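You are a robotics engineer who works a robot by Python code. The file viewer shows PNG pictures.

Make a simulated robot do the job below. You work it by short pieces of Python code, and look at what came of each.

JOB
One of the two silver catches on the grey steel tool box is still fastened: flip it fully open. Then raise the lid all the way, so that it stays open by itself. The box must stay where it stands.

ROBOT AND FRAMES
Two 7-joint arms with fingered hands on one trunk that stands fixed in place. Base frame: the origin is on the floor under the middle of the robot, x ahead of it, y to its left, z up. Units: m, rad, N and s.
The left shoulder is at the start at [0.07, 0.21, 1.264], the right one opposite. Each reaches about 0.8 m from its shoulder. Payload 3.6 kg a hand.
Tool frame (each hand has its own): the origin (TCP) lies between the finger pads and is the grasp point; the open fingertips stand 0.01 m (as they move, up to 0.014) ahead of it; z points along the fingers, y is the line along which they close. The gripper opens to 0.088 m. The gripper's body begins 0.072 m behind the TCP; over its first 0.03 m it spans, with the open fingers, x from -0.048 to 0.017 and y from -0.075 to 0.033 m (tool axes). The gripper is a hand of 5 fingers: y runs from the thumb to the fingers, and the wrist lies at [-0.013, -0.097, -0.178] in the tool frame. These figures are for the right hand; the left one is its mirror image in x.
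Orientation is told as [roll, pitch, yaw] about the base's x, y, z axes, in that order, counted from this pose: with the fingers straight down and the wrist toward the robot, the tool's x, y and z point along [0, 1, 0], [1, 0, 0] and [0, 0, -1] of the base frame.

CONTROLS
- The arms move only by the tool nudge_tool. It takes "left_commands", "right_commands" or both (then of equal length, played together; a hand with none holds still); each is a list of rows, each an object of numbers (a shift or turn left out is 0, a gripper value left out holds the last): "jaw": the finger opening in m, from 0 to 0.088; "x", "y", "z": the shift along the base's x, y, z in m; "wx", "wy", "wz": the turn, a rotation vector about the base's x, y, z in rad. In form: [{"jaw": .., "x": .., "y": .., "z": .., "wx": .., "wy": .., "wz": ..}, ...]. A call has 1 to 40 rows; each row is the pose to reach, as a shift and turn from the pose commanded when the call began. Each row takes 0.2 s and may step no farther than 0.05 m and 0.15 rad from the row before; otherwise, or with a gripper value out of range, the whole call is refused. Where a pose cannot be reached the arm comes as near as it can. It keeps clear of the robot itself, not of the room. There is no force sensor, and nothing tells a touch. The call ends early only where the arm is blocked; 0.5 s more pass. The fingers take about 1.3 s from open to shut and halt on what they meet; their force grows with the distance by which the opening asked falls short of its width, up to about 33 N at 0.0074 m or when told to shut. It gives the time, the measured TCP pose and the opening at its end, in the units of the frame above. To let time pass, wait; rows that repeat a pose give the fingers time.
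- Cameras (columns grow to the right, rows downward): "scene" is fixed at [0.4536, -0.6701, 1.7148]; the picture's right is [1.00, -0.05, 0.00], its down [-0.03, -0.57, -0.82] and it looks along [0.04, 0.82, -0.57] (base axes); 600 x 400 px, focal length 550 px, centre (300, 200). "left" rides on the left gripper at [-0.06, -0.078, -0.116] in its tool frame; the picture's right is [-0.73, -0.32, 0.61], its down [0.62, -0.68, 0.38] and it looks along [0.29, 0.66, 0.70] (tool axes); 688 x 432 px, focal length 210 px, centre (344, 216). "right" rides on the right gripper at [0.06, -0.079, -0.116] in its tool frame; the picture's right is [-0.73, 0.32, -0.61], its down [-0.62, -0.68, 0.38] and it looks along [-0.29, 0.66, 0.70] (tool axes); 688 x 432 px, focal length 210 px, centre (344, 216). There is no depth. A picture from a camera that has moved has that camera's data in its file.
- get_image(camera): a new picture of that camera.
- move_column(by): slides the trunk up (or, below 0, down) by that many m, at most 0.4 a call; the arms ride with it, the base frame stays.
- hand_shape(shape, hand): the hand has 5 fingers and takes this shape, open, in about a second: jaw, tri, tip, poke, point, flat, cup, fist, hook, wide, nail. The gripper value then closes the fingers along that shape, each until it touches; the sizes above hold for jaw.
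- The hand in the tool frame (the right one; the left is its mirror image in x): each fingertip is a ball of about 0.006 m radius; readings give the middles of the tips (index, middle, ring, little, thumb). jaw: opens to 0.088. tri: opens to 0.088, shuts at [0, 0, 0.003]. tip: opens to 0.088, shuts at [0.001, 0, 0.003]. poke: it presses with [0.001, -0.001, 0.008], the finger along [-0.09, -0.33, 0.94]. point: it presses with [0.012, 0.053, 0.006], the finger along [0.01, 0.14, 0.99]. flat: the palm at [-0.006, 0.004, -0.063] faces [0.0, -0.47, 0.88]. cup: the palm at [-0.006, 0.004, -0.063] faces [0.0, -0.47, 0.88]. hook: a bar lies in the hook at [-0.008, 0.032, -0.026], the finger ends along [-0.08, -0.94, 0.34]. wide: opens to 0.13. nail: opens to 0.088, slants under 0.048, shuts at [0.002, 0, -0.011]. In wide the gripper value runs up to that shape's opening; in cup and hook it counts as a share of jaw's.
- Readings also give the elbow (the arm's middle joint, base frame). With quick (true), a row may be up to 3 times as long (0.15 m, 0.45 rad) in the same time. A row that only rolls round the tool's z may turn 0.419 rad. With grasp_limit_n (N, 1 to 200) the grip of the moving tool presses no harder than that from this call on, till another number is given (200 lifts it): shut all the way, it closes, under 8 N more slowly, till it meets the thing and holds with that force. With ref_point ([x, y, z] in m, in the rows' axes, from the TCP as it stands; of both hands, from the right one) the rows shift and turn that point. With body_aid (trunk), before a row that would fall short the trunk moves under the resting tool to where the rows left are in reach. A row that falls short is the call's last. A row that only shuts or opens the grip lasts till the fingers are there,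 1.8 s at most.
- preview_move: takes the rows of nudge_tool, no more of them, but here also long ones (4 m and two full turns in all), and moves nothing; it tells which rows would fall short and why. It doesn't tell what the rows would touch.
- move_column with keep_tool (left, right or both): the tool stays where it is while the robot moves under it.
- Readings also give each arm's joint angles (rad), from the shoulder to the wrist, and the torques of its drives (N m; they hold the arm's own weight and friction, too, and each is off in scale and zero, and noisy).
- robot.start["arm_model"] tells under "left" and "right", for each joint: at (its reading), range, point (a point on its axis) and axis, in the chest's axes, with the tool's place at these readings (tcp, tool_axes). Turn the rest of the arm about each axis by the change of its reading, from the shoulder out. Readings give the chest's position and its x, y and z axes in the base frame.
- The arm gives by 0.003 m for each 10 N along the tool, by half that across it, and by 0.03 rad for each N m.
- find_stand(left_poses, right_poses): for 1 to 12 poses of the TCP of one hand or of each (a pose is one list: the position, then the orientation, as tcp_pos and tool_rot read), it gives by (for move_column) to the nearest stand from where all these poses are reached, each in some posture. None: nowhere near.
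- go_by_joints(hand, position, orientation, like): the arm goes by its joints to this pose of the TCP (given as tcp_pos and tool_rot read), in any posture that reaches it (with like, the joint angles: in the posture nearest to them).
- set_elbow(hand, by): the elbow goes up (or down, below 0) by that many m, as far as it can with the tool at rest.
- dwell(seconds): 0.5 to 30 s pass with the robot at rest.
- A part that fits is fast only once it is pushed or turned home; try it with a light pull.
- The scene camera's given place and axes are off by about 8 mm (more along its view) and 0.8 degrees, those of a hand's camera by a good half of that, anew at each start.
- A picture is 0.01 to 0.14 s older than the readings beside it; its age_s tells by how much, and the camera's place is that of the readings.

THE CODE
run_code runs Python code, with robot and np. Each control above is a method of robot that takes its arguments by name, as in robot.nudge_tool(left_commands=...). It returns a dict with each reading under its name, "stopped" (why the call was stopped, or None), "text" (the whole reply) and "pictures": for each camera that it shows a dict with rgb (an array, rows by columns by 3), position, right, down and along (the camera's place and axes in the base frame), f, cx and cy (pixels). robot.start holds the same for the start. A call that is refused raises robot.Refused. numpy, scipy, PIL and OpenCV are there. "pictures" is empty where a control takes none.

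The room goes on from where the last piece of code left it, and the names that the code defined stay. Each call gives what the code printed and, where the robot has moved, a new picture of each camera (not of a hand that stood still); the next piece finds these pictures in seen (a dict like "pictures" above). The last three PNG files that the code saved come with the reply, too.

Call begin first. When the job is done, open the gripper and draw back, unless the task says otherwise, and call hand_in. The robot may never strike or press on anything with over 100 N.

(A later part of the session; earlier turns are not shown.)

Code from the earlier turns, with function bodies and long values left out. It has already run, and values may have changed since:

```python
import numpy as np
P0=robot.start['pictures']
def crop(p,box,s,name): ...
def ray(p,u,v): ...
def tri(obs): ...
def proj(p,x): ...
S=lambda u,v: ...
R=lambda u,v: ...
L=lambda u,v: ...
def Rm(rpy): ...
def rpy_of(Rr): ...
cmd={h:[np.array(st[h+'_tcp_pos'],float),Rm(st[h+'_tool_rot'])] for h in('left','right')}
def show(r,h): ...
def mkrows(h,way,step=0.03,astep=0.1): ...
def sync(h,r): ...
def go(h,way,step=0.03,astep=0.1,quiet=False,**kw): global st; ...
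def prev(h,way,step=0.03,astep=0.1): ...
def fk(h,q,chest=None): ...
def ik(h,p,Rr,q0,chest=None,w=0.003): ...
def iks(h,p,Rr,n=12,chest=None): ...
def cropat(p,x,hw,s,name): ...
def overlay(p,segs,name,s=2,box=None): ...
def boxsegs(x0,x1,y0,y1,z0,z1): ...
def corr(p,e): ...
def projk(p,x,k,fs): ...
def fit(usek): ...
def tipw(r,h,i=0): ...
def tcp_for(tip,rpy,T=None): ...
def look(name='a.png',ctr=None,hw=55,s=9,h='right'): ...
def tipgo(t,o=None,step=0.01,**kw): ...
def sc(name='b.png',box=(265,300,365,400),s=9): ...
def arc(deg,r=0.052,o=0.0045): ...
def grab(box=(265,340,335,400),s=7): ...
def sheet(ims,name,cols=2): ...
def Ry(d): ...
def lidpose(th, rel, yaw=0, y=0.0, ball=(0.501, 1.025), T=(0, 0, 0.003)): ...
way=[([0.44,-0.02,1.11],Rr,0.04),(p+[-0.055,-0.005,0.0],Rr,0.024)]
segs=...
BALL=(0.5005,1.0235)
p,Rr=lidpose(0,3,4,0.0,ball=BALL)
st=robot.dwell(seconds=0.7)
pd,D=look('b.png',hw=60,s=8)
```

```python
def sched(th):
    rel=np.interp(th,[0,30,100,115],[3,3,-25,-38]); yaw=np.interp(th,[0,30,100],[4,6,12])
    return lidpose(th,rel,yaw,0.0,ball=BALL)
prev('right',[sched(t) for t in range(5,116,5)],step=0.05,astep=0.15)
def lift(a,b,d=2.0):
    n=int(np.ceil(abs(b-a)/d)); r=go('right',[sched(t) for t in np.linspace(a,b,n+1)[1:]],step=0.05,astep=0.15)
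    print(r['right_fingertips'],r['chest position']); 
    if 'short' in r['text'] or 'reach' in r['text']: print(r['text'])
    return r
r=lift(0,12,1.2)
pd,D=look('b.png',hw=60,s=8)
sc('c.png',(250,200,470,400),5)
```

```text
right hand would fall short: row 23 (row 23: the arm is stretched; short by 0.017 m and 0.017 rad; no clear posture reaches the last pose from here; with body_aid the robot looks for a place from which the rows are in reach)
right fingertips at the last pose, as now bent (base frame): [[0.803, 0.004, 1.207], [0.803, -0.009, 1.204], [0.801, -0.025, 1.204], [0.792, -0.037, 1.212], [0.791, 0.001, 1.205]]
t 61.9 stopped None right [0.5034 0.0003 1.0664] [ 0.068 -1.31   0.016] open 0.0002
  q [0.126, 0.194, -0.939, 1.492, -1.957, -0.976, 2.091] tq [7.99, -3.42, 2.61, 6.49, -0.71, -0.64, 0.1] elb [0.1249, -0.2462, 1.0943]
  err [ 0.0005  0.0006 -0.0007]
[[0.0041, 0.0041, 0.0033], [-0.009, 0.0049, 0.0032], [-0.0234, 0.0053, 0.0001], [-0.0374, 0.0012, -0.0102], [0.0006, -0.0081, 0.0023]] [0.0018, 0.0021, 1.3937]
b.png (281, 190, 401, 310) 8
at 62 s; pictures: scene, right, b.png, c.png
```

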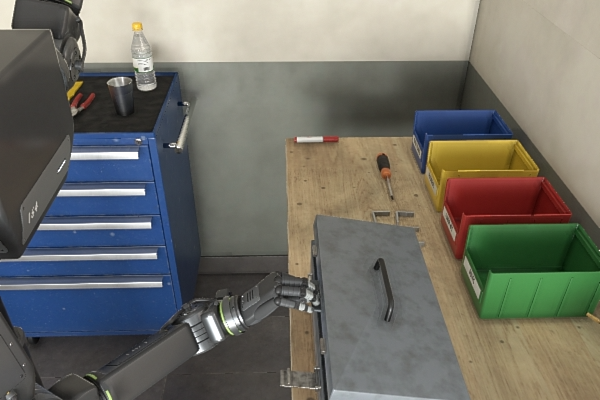

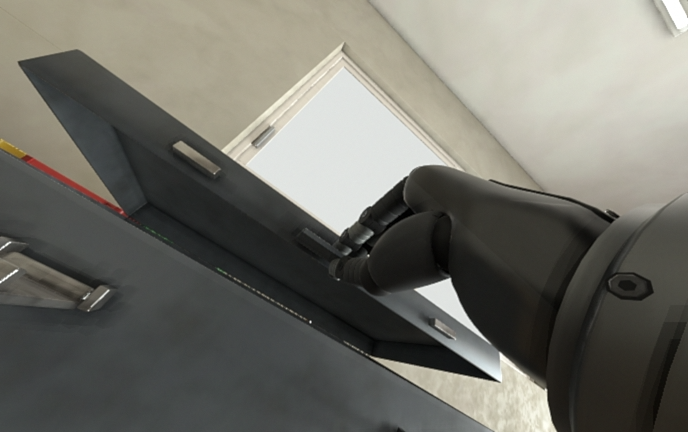

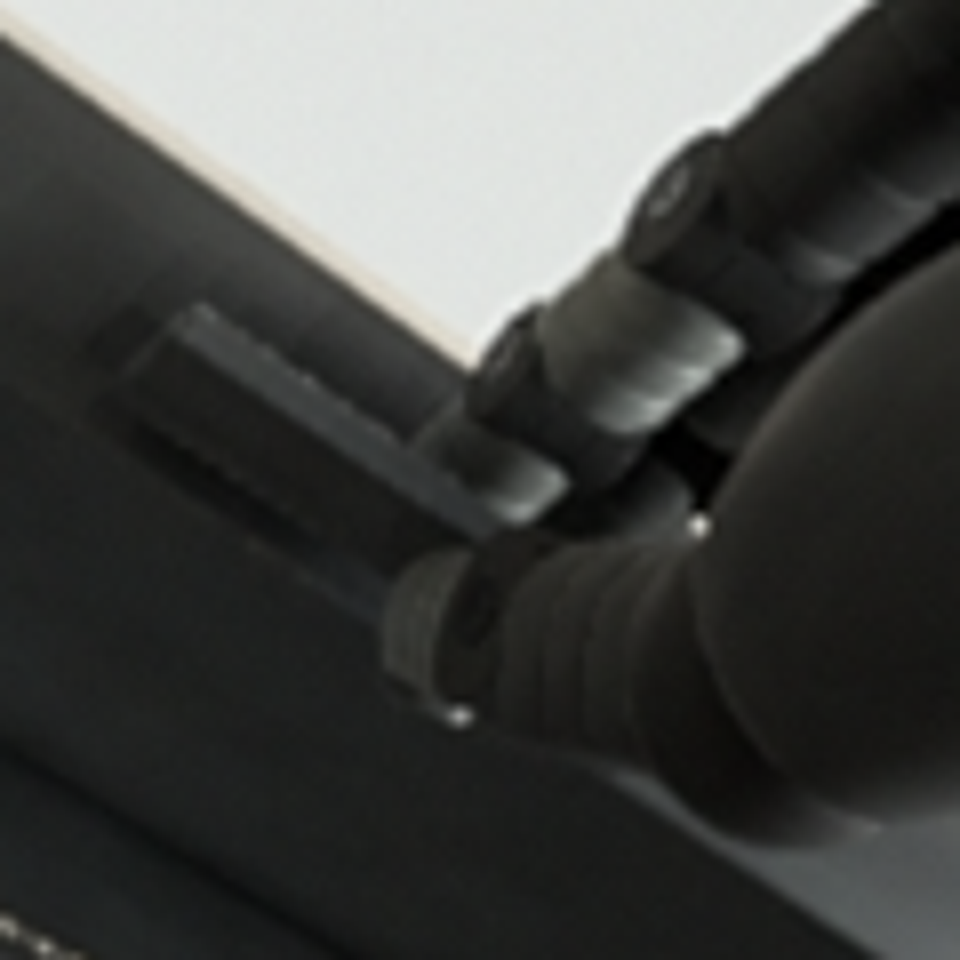

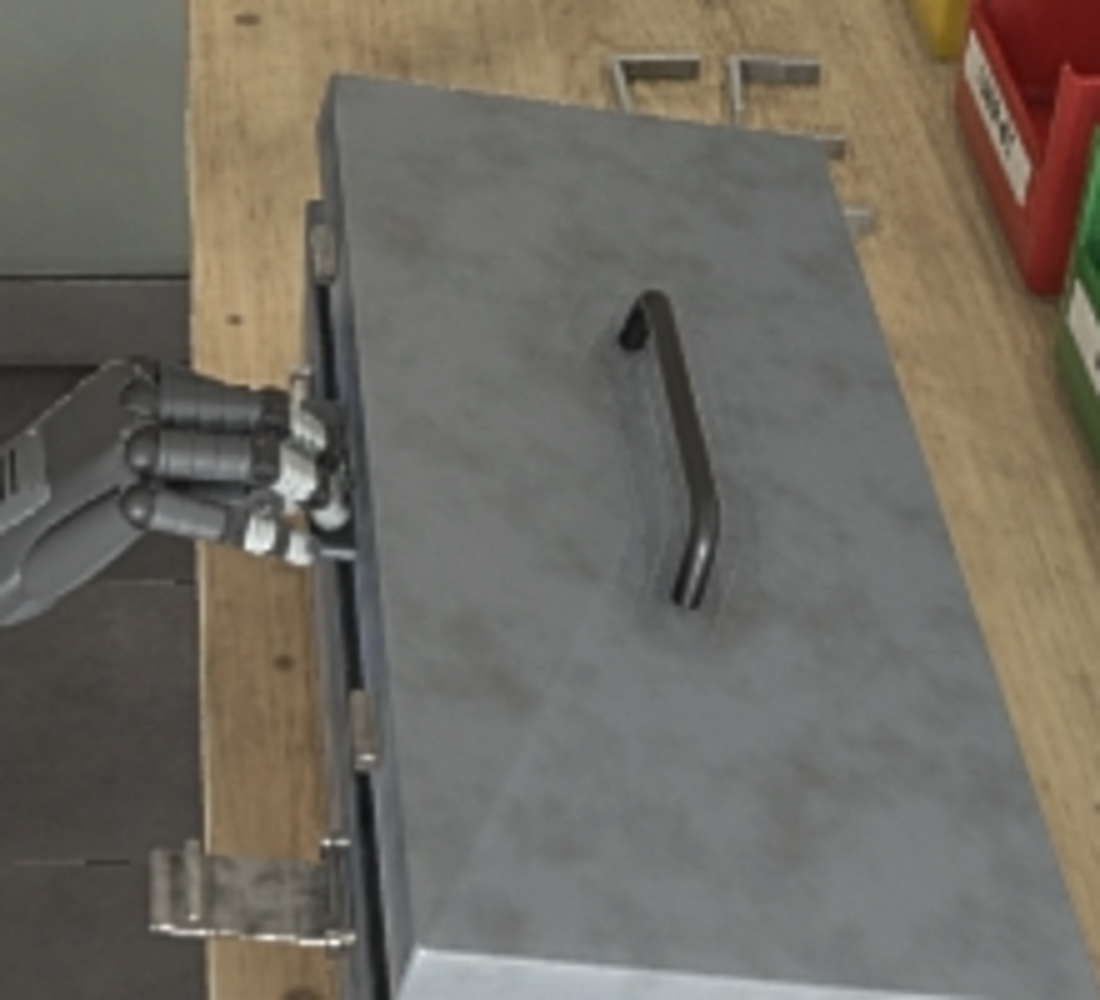

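```python
r=lift(12,40,2)
pd,D=look('b.png',hw=60,s=8)
sc('c.png',(250,160,490,400),5)
```

```text
t 65.5 stopped None right [ 0.549  -0.0004  1.1587] [ 0.119 -0.89   0.002] open 0.0002
  q [0.264, 0.188, -0.796, 1.941, -0.829, -0.897, 1.091] tq [10.12, -2.1, 2.56, 6.12, -0.67, 0.52, 0.16] elb [0.1671, -0.2472, 1.1052]
  err [ 0.0003 -0.      0.0014]
[[0.0041, 0.0041, 0.0033], [-0.0086, 0.0066, 0.0048], [-0.0234, 0.0053, 0.0001], [-0.0369, 0.0011, -0.011], [0.0002, -0.0079, 0.0019]] [0.0019, 0.002, 1.3938]
b.png (279, 188, 399, 308) 8
at 65 s; pictures: scene, right, b.png, c.png
```

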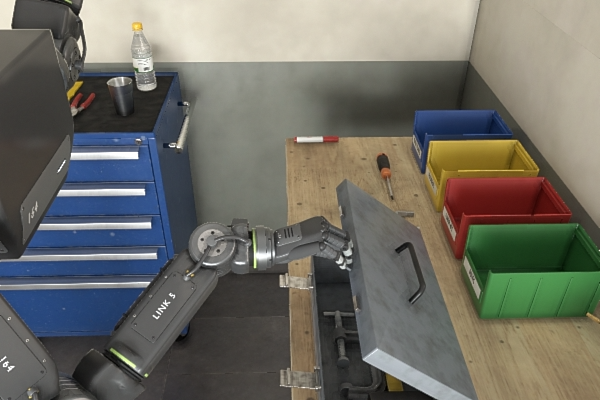

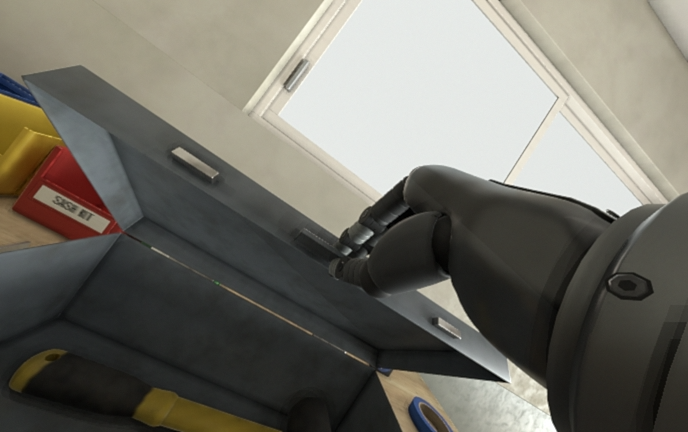

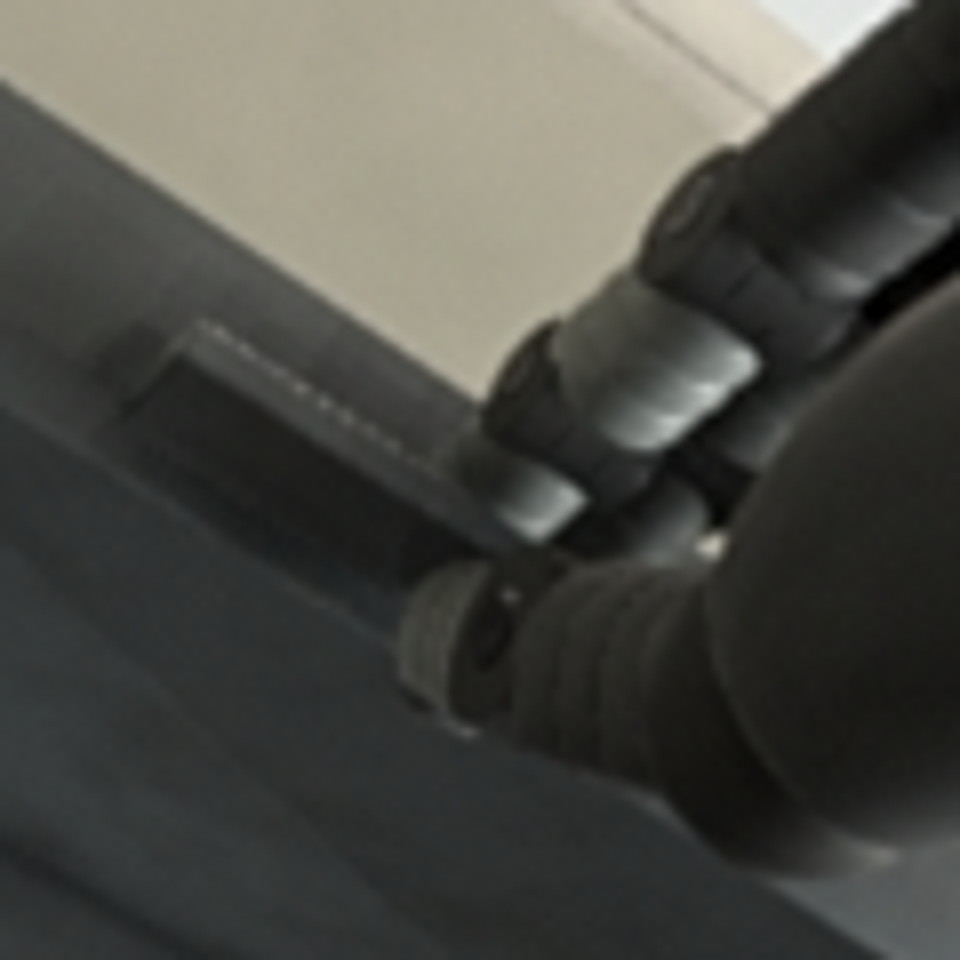

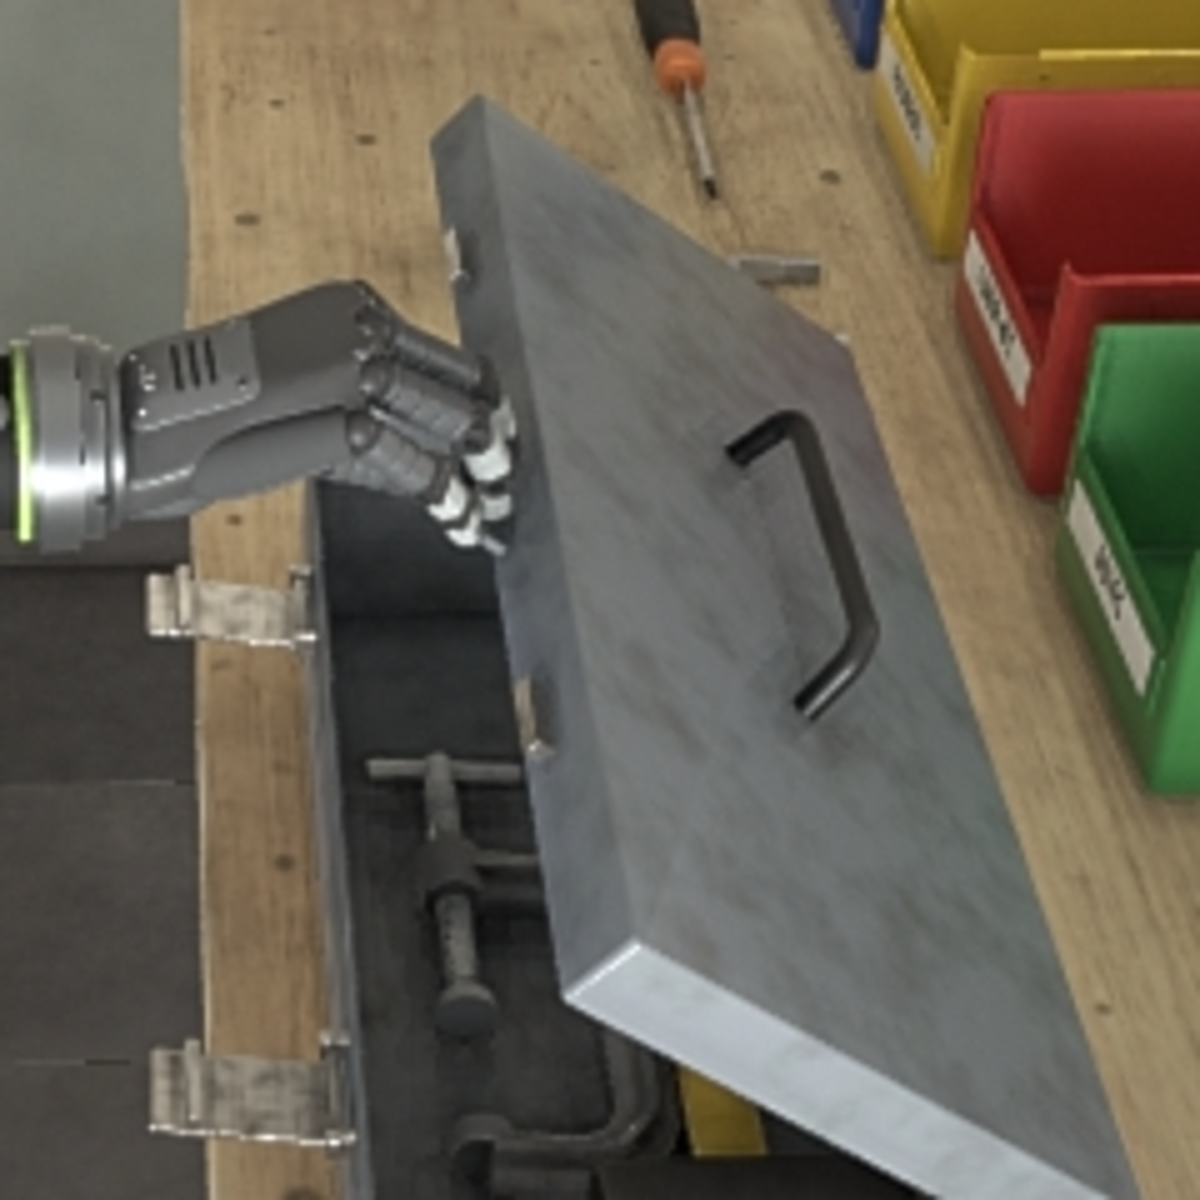

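```python
r=lift(40,68,2)
pd,D=look('b.png',hw=60,s=8)
sc('c.png',(250,140,510,400),4)
```

```text
t 68.7 stopped None right [ 0.6304 -0.0011  1.217 ] [ 0.178 -0.596 -0.033] open 0.0002
  q [0.7, 0.164, -0.752, 1.763, -0.192, -1.176, 0.906] tq [12.12, -1.69, 3.33, 2.56, -0.23, 0.09, 0.05] elb [0.2831, -0.241, 1.1734]
  err [-0.0008 -0.0006  0.0018]
[[0.0076, 0.0049, 0.0041], [-0.0086, 0.0066, 0.0048], [-0.0233, 0.006, 0.0006], [-0.0362, 0.0016, -0.0106], [0.0013, -0.0074, 0.0021]] [0.0017, 0.0019, 1.394]
b.png (274, 186, 394, 306) 8
at 69 s; pictures: scene, right, b.png, c.png
```

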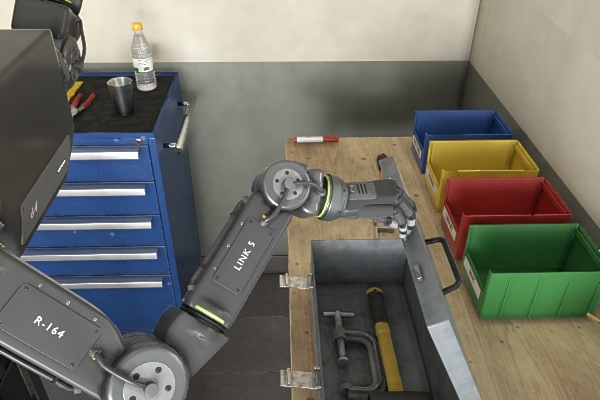

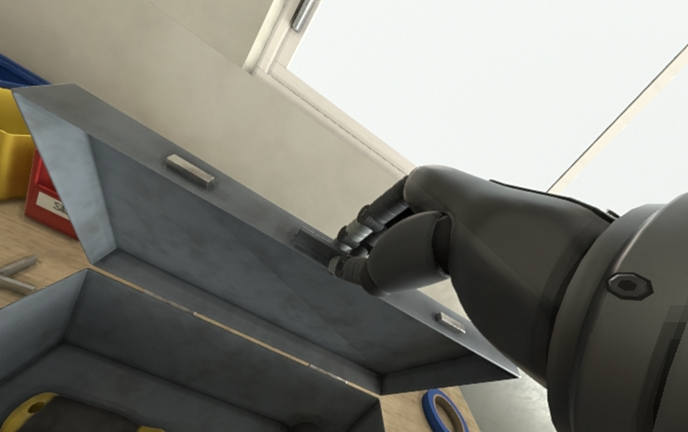

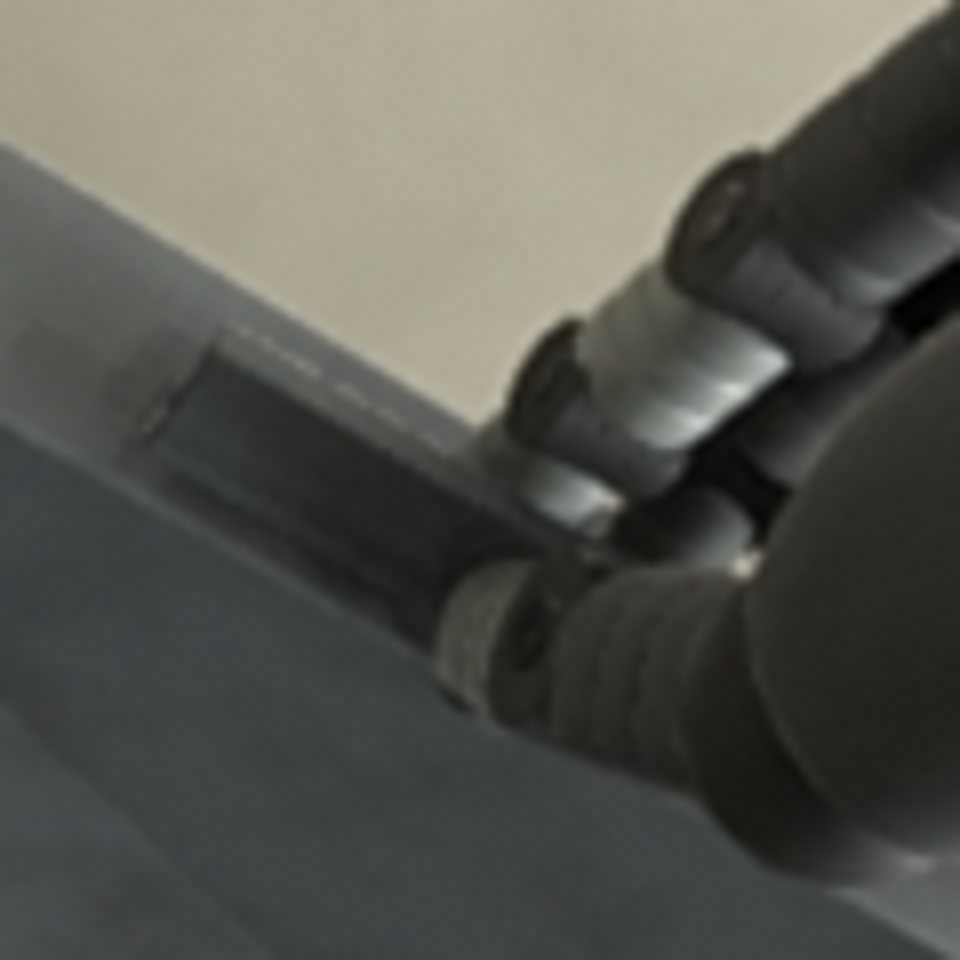

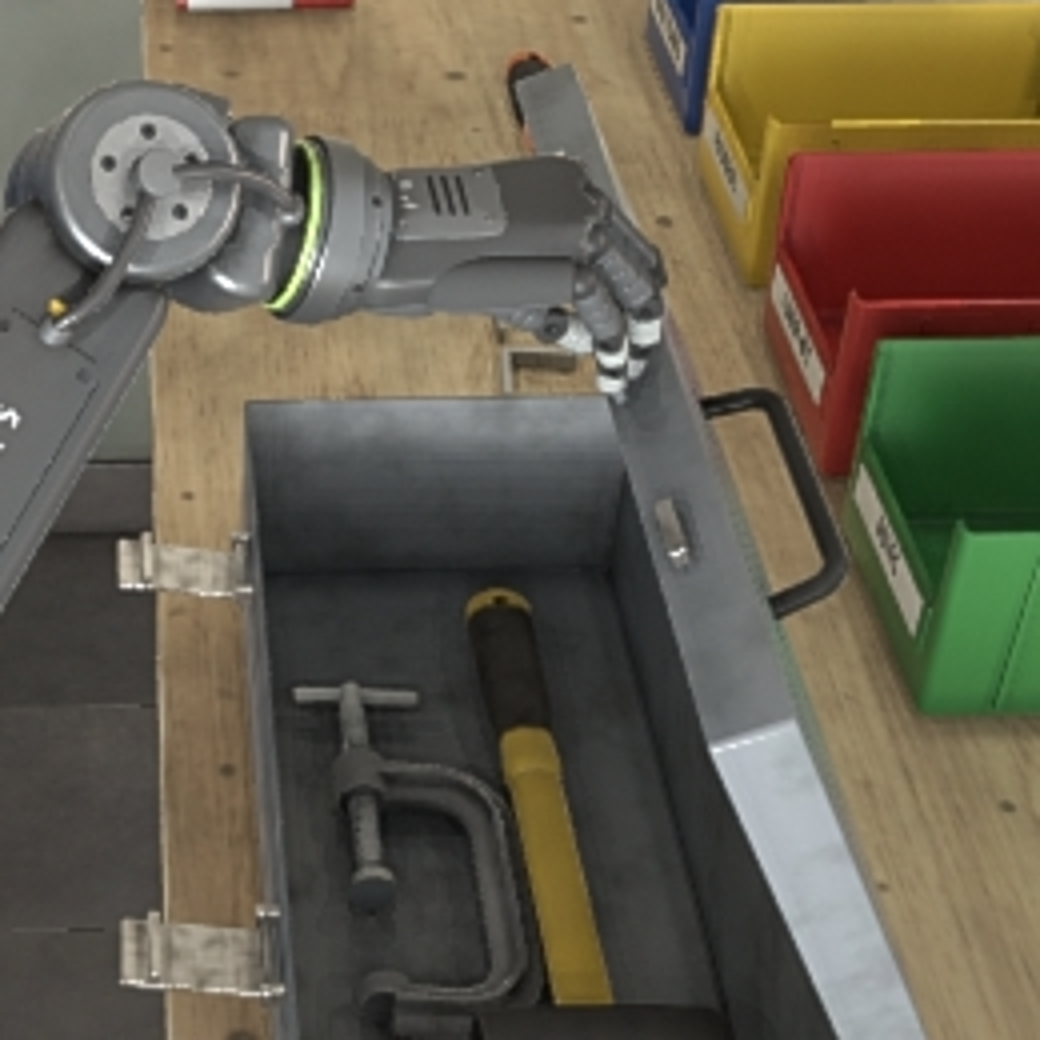

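```python
prev('right',[sched(t) for t in range(70,113,2)],step=0.05,astep=0.15)
r=lift(68,90,1.5)
pd,D=look('b.png',hw=60,s=8)
sc('c.png',(250,140,510,400),4)
```

```text
right hand would fall short: row 22 (row 22: the arm is stretched; short by 0.006 m and 0.0 rad; no clear posture reaches the last pose from here; with body_aid the robot looks for a place from which the rows are in reach)
right fingertips at the last pose, as now bent (base frame): [[0.793, 0.007, 1.212], [0.793, -0.009, 1.209], [0.791, -0.023, 1.209], [0.783, -0.037, 1.216], [0.781, 0.002, 1.21]]
t 72.1 stopped None right [ 0.7105 -0.0011  1.2335] [ 0.205 -0.356 -0.069] open 0.0002
  q [1.016, 0.061, -0.712, 1.286, 0.131, -1.18, 0.831] tq [12.95, -2.4, 2.09, 2.34, 0.11, -0.23, 0.12] elb [0.3432, -0.2114, 1.2496]
  err [ 0.0011 -0.0006  0.0043]
[[0.0058, 0.006, 0.0037], [-0.0085, 0.0072, 0.004], [-0.023, 0.007, 0.0011], [-0.0362, -0.0003, -0.0101], [0.0001, -0.0061, 0.0019]] [0.0031, 0.0, 1.3927]
b.png (278, 184, 398, 304) 8
at 72 s; pictures: scene, right, b.png, c.png
```

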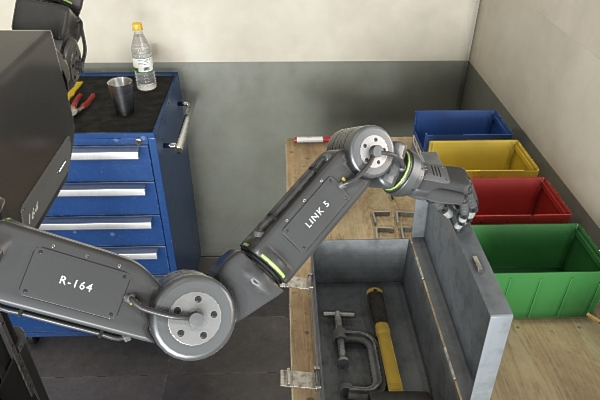

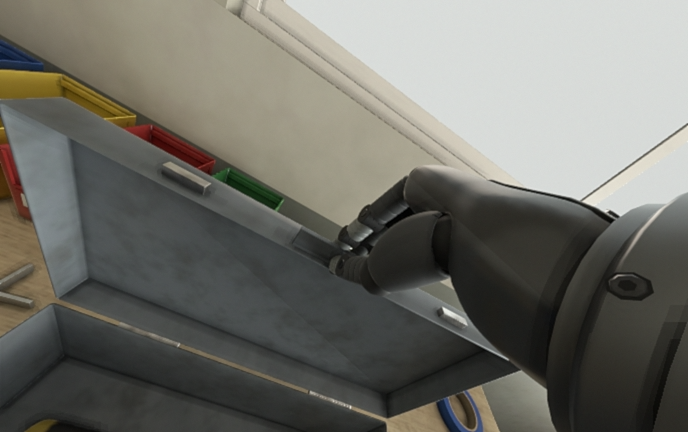

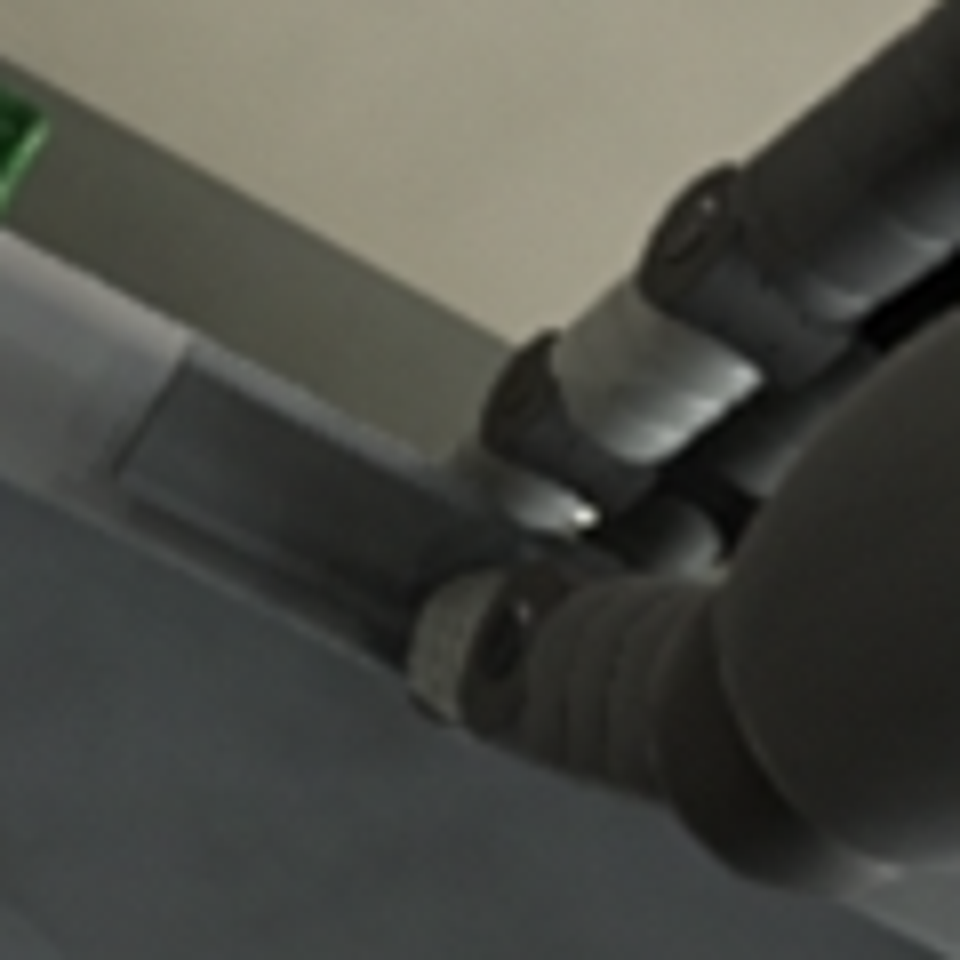

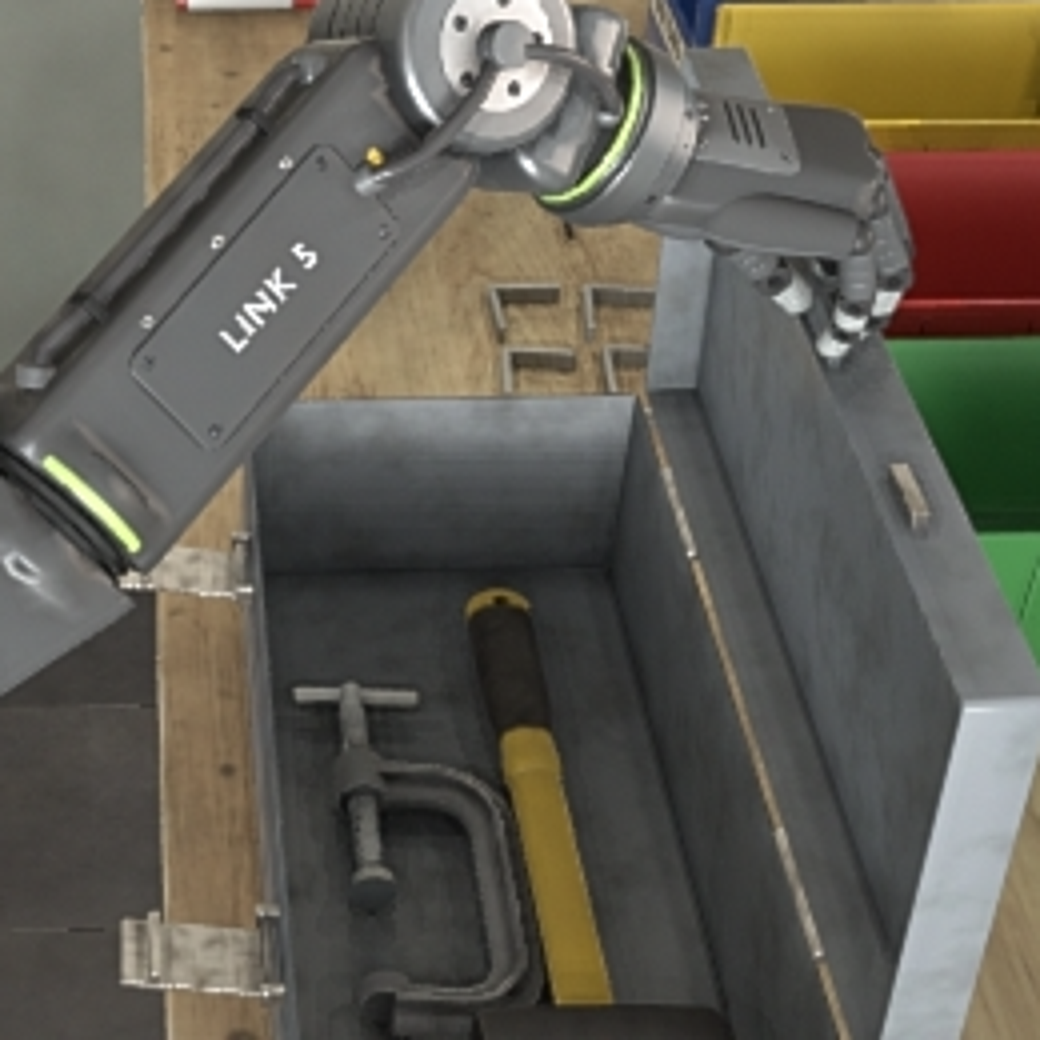

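```python
import cv2
BALL=(0.4985,1.0235)
def scn(): return robot.get_image(camera='scene')['pictures']['scene']
def shift(pa_,pb_,box=(276,362,345,398)):
    a=cv2.cvtColor(pa_['rgb'],cv2.COLOR_RGB2GRAY).astype(np.float32)[box[1]:box[3],box[0]:box[2]]
    b=cv2.cvtColor(pb_['rgb'],cv2.COLOR_RGB2GRAY).astype(np.float32)[box[1]:box[3],box[0]:box[2]]
    W=np.eye(2,3,dtype=np.float32)
    try: _,W=cv2.findTransformECC(a,b,W,cv2.MOTION_TRANSLATION,(3,50,1e-5),None,1)
    except Exception as e: return np.array([9,9.])
    return W[:,2]
sref=scn(); th=90
def stepon(to):
    global th
    while th<to:
        th+=1.5; p,Rr=sched(th); r=go('right',[(p,Rr)],step=0.003,quiet=True)
        e=Ry(th).T@(np.array(r['right_tcp_pos'])-p); s=shift(sref,scn())
        print(th,'err(lid frame)',e,'thumb',r['right_fingertips'][4],'idx',r['right_fingertips'][0],'tq',r['right_joint torques'],'box',s)
        if e[2]<-0.002 or r['right_fingertips'][4][1]<-0.009 or np.abs(s).max()>0.3 or r['stopped']: break
stepon(108)
pd,D=look('b.png',hw=60,s=8)
sc('c.png',(260,140,600,400),3)
```

```text
91.5 err(lid frame) [-0.0013 -0.001  -0.0006] thumb [0.0001, -0.0061, 0.0019] idx [0.0056, 0.0057, 0.0044] tq [14.12, -2.74, 2.48, 3.62, 0.1, 0.06, 0.08] box [ 0.0095 -0.0026]
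93.0 err(lid frame) [-0.0023  0.0001  0.0007] thumb [0.0003, -0.0066, 0.0021] idx [0.0056, 0.0057, 0.0044] tq [14.73, -2.64, 2.58, 3.17, 0.04, 0.21, 0.08] box [0.0048 0.0319]
94.5 err(lid frame) [-0.002  -0.0011  0.0012] thumb [0.0003, -0.0066, 0.0021] idx [0.0056, 0.0057, 0.0044] tq [15.24, -2.14, 2.78, 3.25, -0.17, 0.03, 0.1] box [ 0.0092 -0.0087]
96.0 err(lid frame) [-0.0022 -0.0006  0.0009] thumb [0.0003, -0.0066, 0.0021] idx [0.0056, 0.0057, 0.0044] tq [14.54, -2.9, 2.17, 3.17, 0.13, 0.08, 0.1] box [-0.0022 -0.0305]
97.5 err(lid frame) [-0.003  -0.0003 -0.0003] thumb [0.0003, -0.0066, 0.0021] idx [0.0056, 0.0057, 0.0044] tq [14.47, -3.13, 2.15, 3.18, 0.26, 0.12, 0.05] box [ 0.011 -0.003]
99.0 err(lid frame) [-0.0023 -0.0006  0.0012] thumb [0.0003, -0.0066, 0.0021] idx [0.0056, 0.0057, 0.0044] tq [13.23, -1.36, 2.16, 3.01, 0.11, -0.36, 0.0] box [ 0.0222 -0.0166]
100.5 err(lid frame) [-0.0029 -0.0006 -0.0003] thumb [0.0003, -0.0066, 0.0021] idx [0.0056, 0.0057, 0.0044] tq [14.43, -2.81, 1.81, 3.08, 0.16, -0.16, 0.11] box [ 0.0183 -0.0498]
102.0 err(lid frame) [-0.0038 -0.0003 -0.0009] thumb [0.0003, -0.0066, 0.0021] idx [0.0056, 0.0057, 0.0044] tq [13.54, -1.9, 1.69, 2.49, 0.31, -0.17, 0.1] box [ 0.019  -0.0245]
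103.5 err(lid frame) [-0.0038 -0.      0.0008] thumb [0.0003, -0.0066, 0.0021] idx [0.0061, 0.0062, 0.004] tq [14.14, -2.85, 1.98, 2.9, 0.29, -0.07, 0.07] box [ 0.023  -0.0297]
105.0 err(lid frame) [-0.0033 -0.0007  0.0019] thumb [0.0003, -0.0066, 0.0021] idx [0.0061, 0.0062, 0.004] tq [13.98, -0.94, 1.97, 2.58, 0.04, -0.23, 0.05] box [ 0.0124 -0.0113]
106.5 err(lid frame) [-0.0025 -0.0018  0.0007] thumb [0.0003, -0.0066, 0.0021] idx [0.0061, 0.0062, 0.004] tq [13.7, -1.05, 1.9, 1.81, 0.1, -0.32, 0.01] box [ 0.021  -0.0342]
108.0 err(lid frame) [-0.0055 -0.0011 -0.0038] thumb [-0.0003, -0.008, 0.0028] idx [0.0061, 0.0062, 0.004] tq [12.68, -1.31, 1.37, 0.82, -0.2, 0.22, 0.02] box [ 0.0193 -0.0023]
b.png (282, 185, 402, 305) 8
at 83 s; pictures: scene, right, b.png, c.png
```

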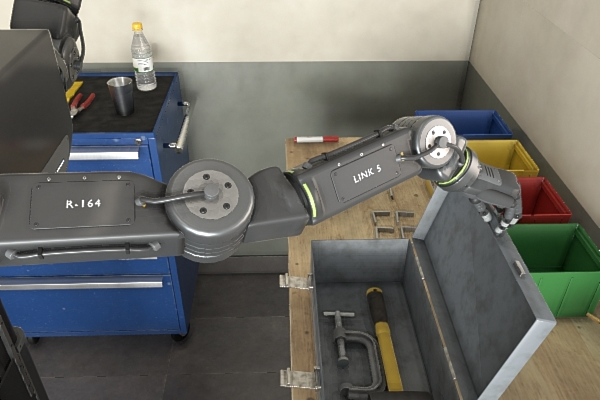

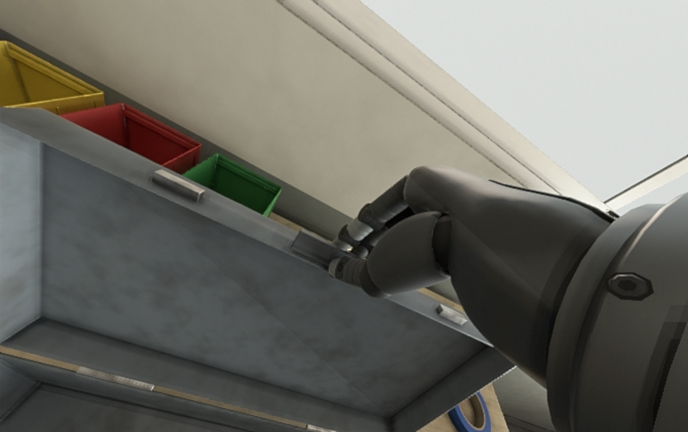

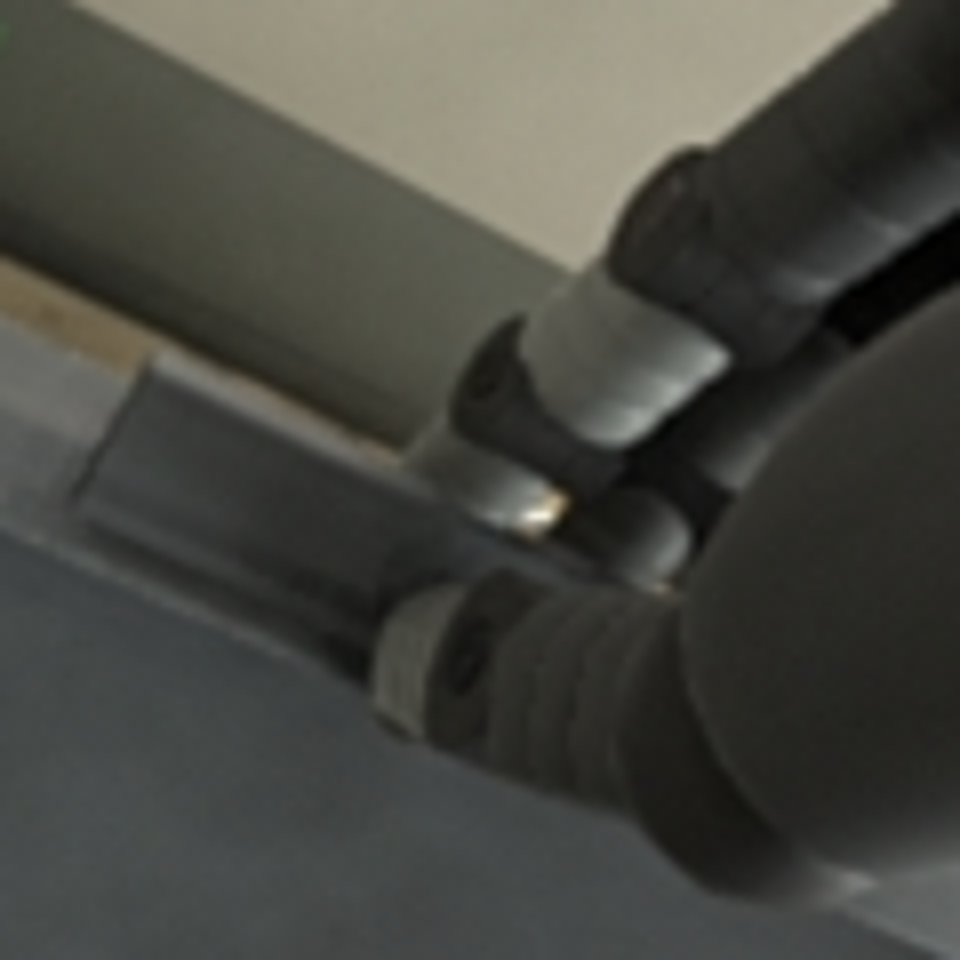

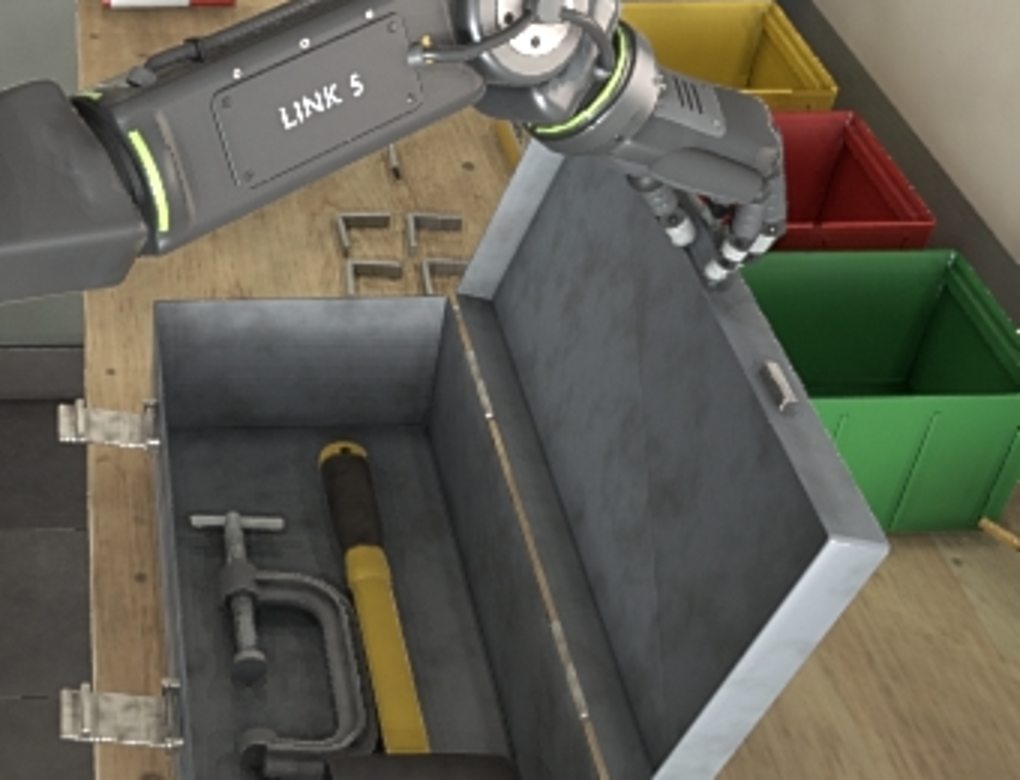

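```python
print(st['text'])
s1=scn()
LB=(505,300,565,350)
p,Rr=sched(107)
r=go('right',[(p,Rr,0.008)]);st=robot.dwell(seconds=0.7);print(st['right_fingertips'],shift(s1,scn(),LB))
r=robot.nudge_tool(right_commands=[{'jaw':0.024}]);st=robot.dwell(seconds=1.0);print(st['right_fingertips'],shift(s1,scn(),LB),shift(sref,scn()))
pd,D=look('b.png',hw=60,s=8)
sc('c.png',(420,140,600,400),4)
```

```text
clock: 82.8
left_tcp_pos: [0.446, 0.1886, 1.5428]
left_tool_rot: [0.0, -0.001, 0.0]
left_opening: 0.0877
left_shape: jaw
left_fingertips: [[-0.0057, 0.0493, 0.0026], [0.0089, 0.0501, 0.0027], [0.0229, 0.0506, -0.0001], [0.0357, 0.0482, -0.0161], [0.0006, -0.0498, 0.0007]]
left_joint angles: [-0.182, 2.471, 0.84, 1.744, 2.107, -1.3, 0.787]
left_joint torques: [6.28, 4.47, 2.38, -5.23, -0.35, 0.65, 0.02]
left_elbow: [0.1356, 0.3821, 1.6411]
right_tcp_pos: [0.7721, -0.0016, 1.2265]
right_tool_rot: [0.204, -0.222, -0.113]
right_opening: 0.0004
right_shape: jaw
right_fingertips: [[0.0061, 0.0062, 0.004], [-0.0091, 0.006, 0.004], [-0.0227, 0.0073, 0.0008], [-0.0359, 0.0011, -0.0098], [-0.0003, -0.008, 0.0028]]
right_joint angles: [1.401, -0.072, -1.077, 0.536, 0.606, -0.883, 0.84]
right_joint torques: [12.68, -1.31, 1.37, 0.82, -0.2, 0.22, 0.02]
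right_elbow: [0.37, -0.1639, 1.3566]
right joints allow a turn about the tool's z of: [0.175, -0.524]
trunk travel left (down, up): [-0.93, 0.01]
chest position: [-0.0003, 0.001, 1.395]
chest axes: [[1.0, -0.0001, 0.0], [0.0001, 1.0, -0.0005], [0.0, 0.0005, 1.0]]
t 83.7 stopped None right [ 0.7713 -0.0003  1.2244] [ 0.205 -0.228 -0.111] open 0.0091
  q [1.386, -0.044, -1.086, 0.606, 0.585, -0.901, 0.876] tq [14.31, -1.22, 2.27, 2.32, -0.04, 0.14, 0.04] elb [0.3707, -0.1701, 1.349]
  err [0.0007 0.0002 0.0032]
[[0.006, 0.0084, 0.0041], [-0.0093, 0.0107, 0.0041], [-0.0231, 0.0116, 0.0005], [-0.0371, 0.0065, -0.0088], [0.0001, -0.0174, 0.0028]] [-0.0197 -0.0226]
[[0.0048, 0.0182, 0.0037], [-0.009, 0.018, 0.0035], [-0.0231, 0.0193, 0.0], [-0.037, 0.0192, -0.0096], [0.0003, -0.0188, 0.0017]] [-0.0189 -0.0112] [ 0.0298 -0.0141]
b.png (286, 176, 406, 296) 8
at 87 s; pictures: scene, right, b.png, c.png
```

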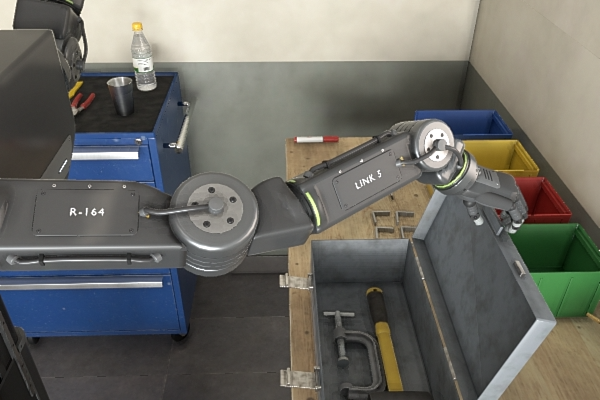

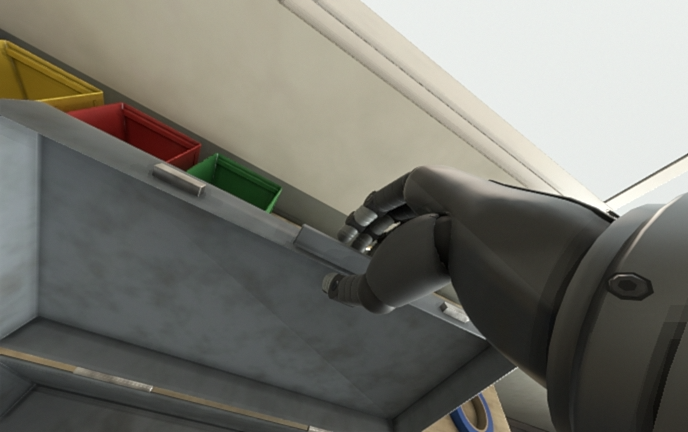

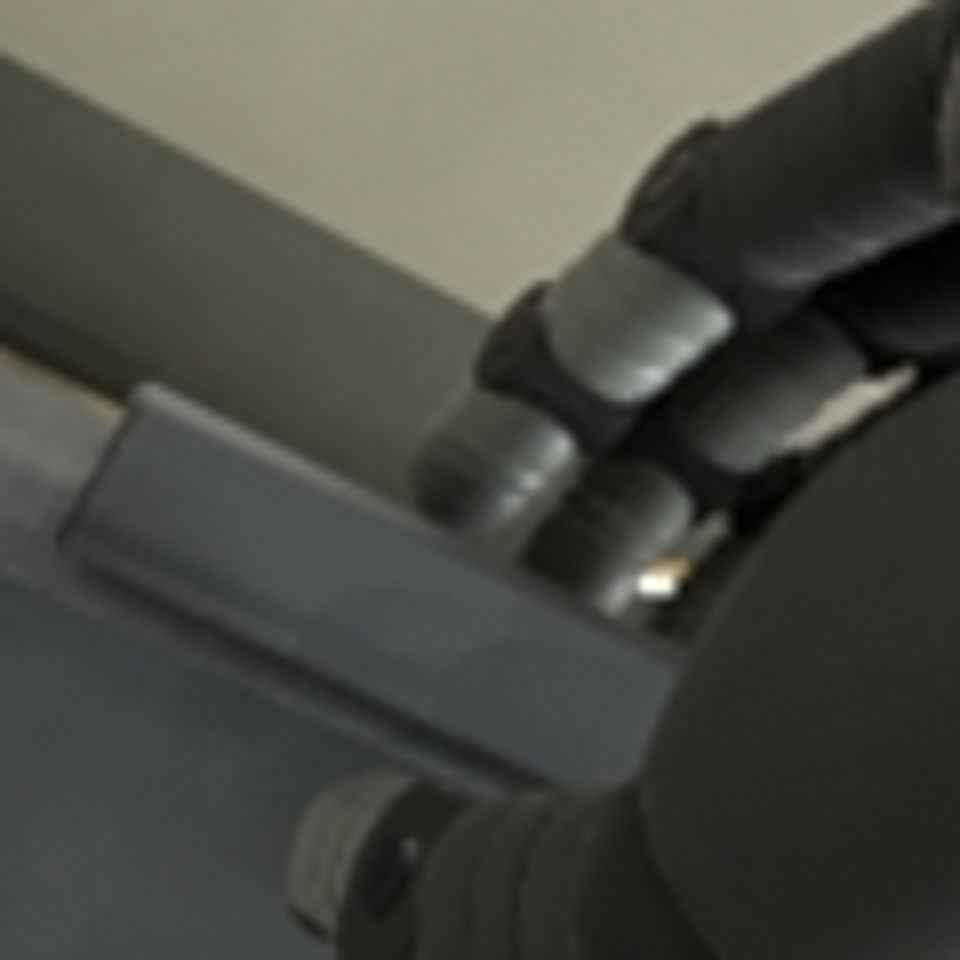

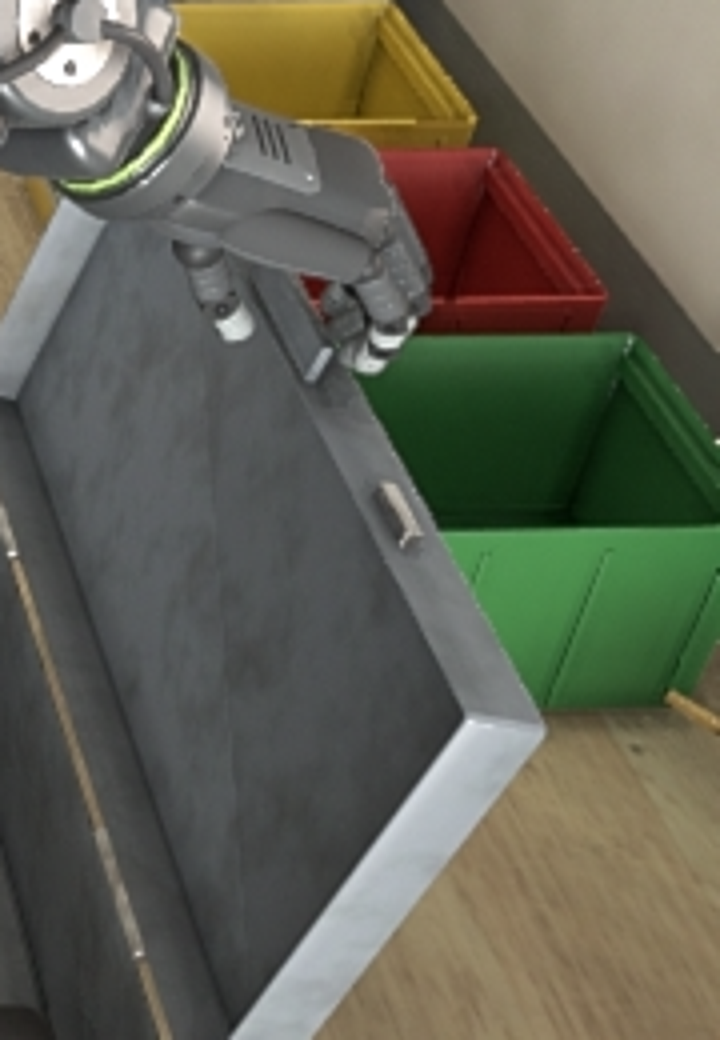

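```python
p0,Rr=cmd['right']
way=[(p0+[0.002,0,0.025],Rr),(p0+[-0.005,0,0.05],Rr),(p0+[-0.06,-0.01,0.08],Rr),([0.52,-0.14,1.32],[0,-0.35,0.45],0.088)]
prev('right',way,step=0.02)
r=go('right',way[:3],step=0.01)
print(shift(s1,scn(),LB))
r=go('right',way[3:],step=0.025)
st=robot.dwell(seconds=3)
sf=scn();print('lid',shift(s1,sf,LB),'box',shift(sref,sf),'left catch vs start',shift(P0['scene'],sf,(276,270,312,295)))
sc('c.png',(260,130,600,400),3)
crop(robot.get_image(camera='left')['pictures']['left'],(390,80,680,320),4,'a.png')
```

```text
every row is in reach
right fingertips at the last pose, as now bent (base frame): [[0.534, -0.128, 1.322], [0.54, -0.14, 1.323], [0.546, -0.153, 1.327], [0.549, -0.166, 1.336], [0.504, -0.147, 1.312]]
t 90.3 stopped None right [ 0.709  -0.01    1.2996] [ 0.206 -0.231 -0.11 ] open 0.0242
  q [1.494, 0.236, -1.251, 1.201, 0.719, -1.206, 1.127] tq [18.25, -0.21, 5.64, 1.13, -0.41, 0.39, 0.02] elb [0.374, -0.2547, 1.3773]
  err [-0.0016  0.0005 -0.0016]
[-0.0215 -0.0261]
t 93.7 stopped None right [ 0.5212 -0.1398  1.3218] [ 0.001 -0.354  0.449] open 0.0823
  q [1.361, 1.035, -1.103, 2.206, 0.991, -1.098, 0.775] tq [11.63, 0.71, 5.9, 0.22, -0.48, 0.45, 0.11] elb [0.2485, -0.4595, 1.3693]
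  err [0.0012 0.0002 0.0018]
lid [-0.0261 -0.007 ] box [ 0.0237 -0.0412] left catch vs start [ 0.0258 -0.0429]
at 97 s; pictures: scene, right, c.png, a.png
```

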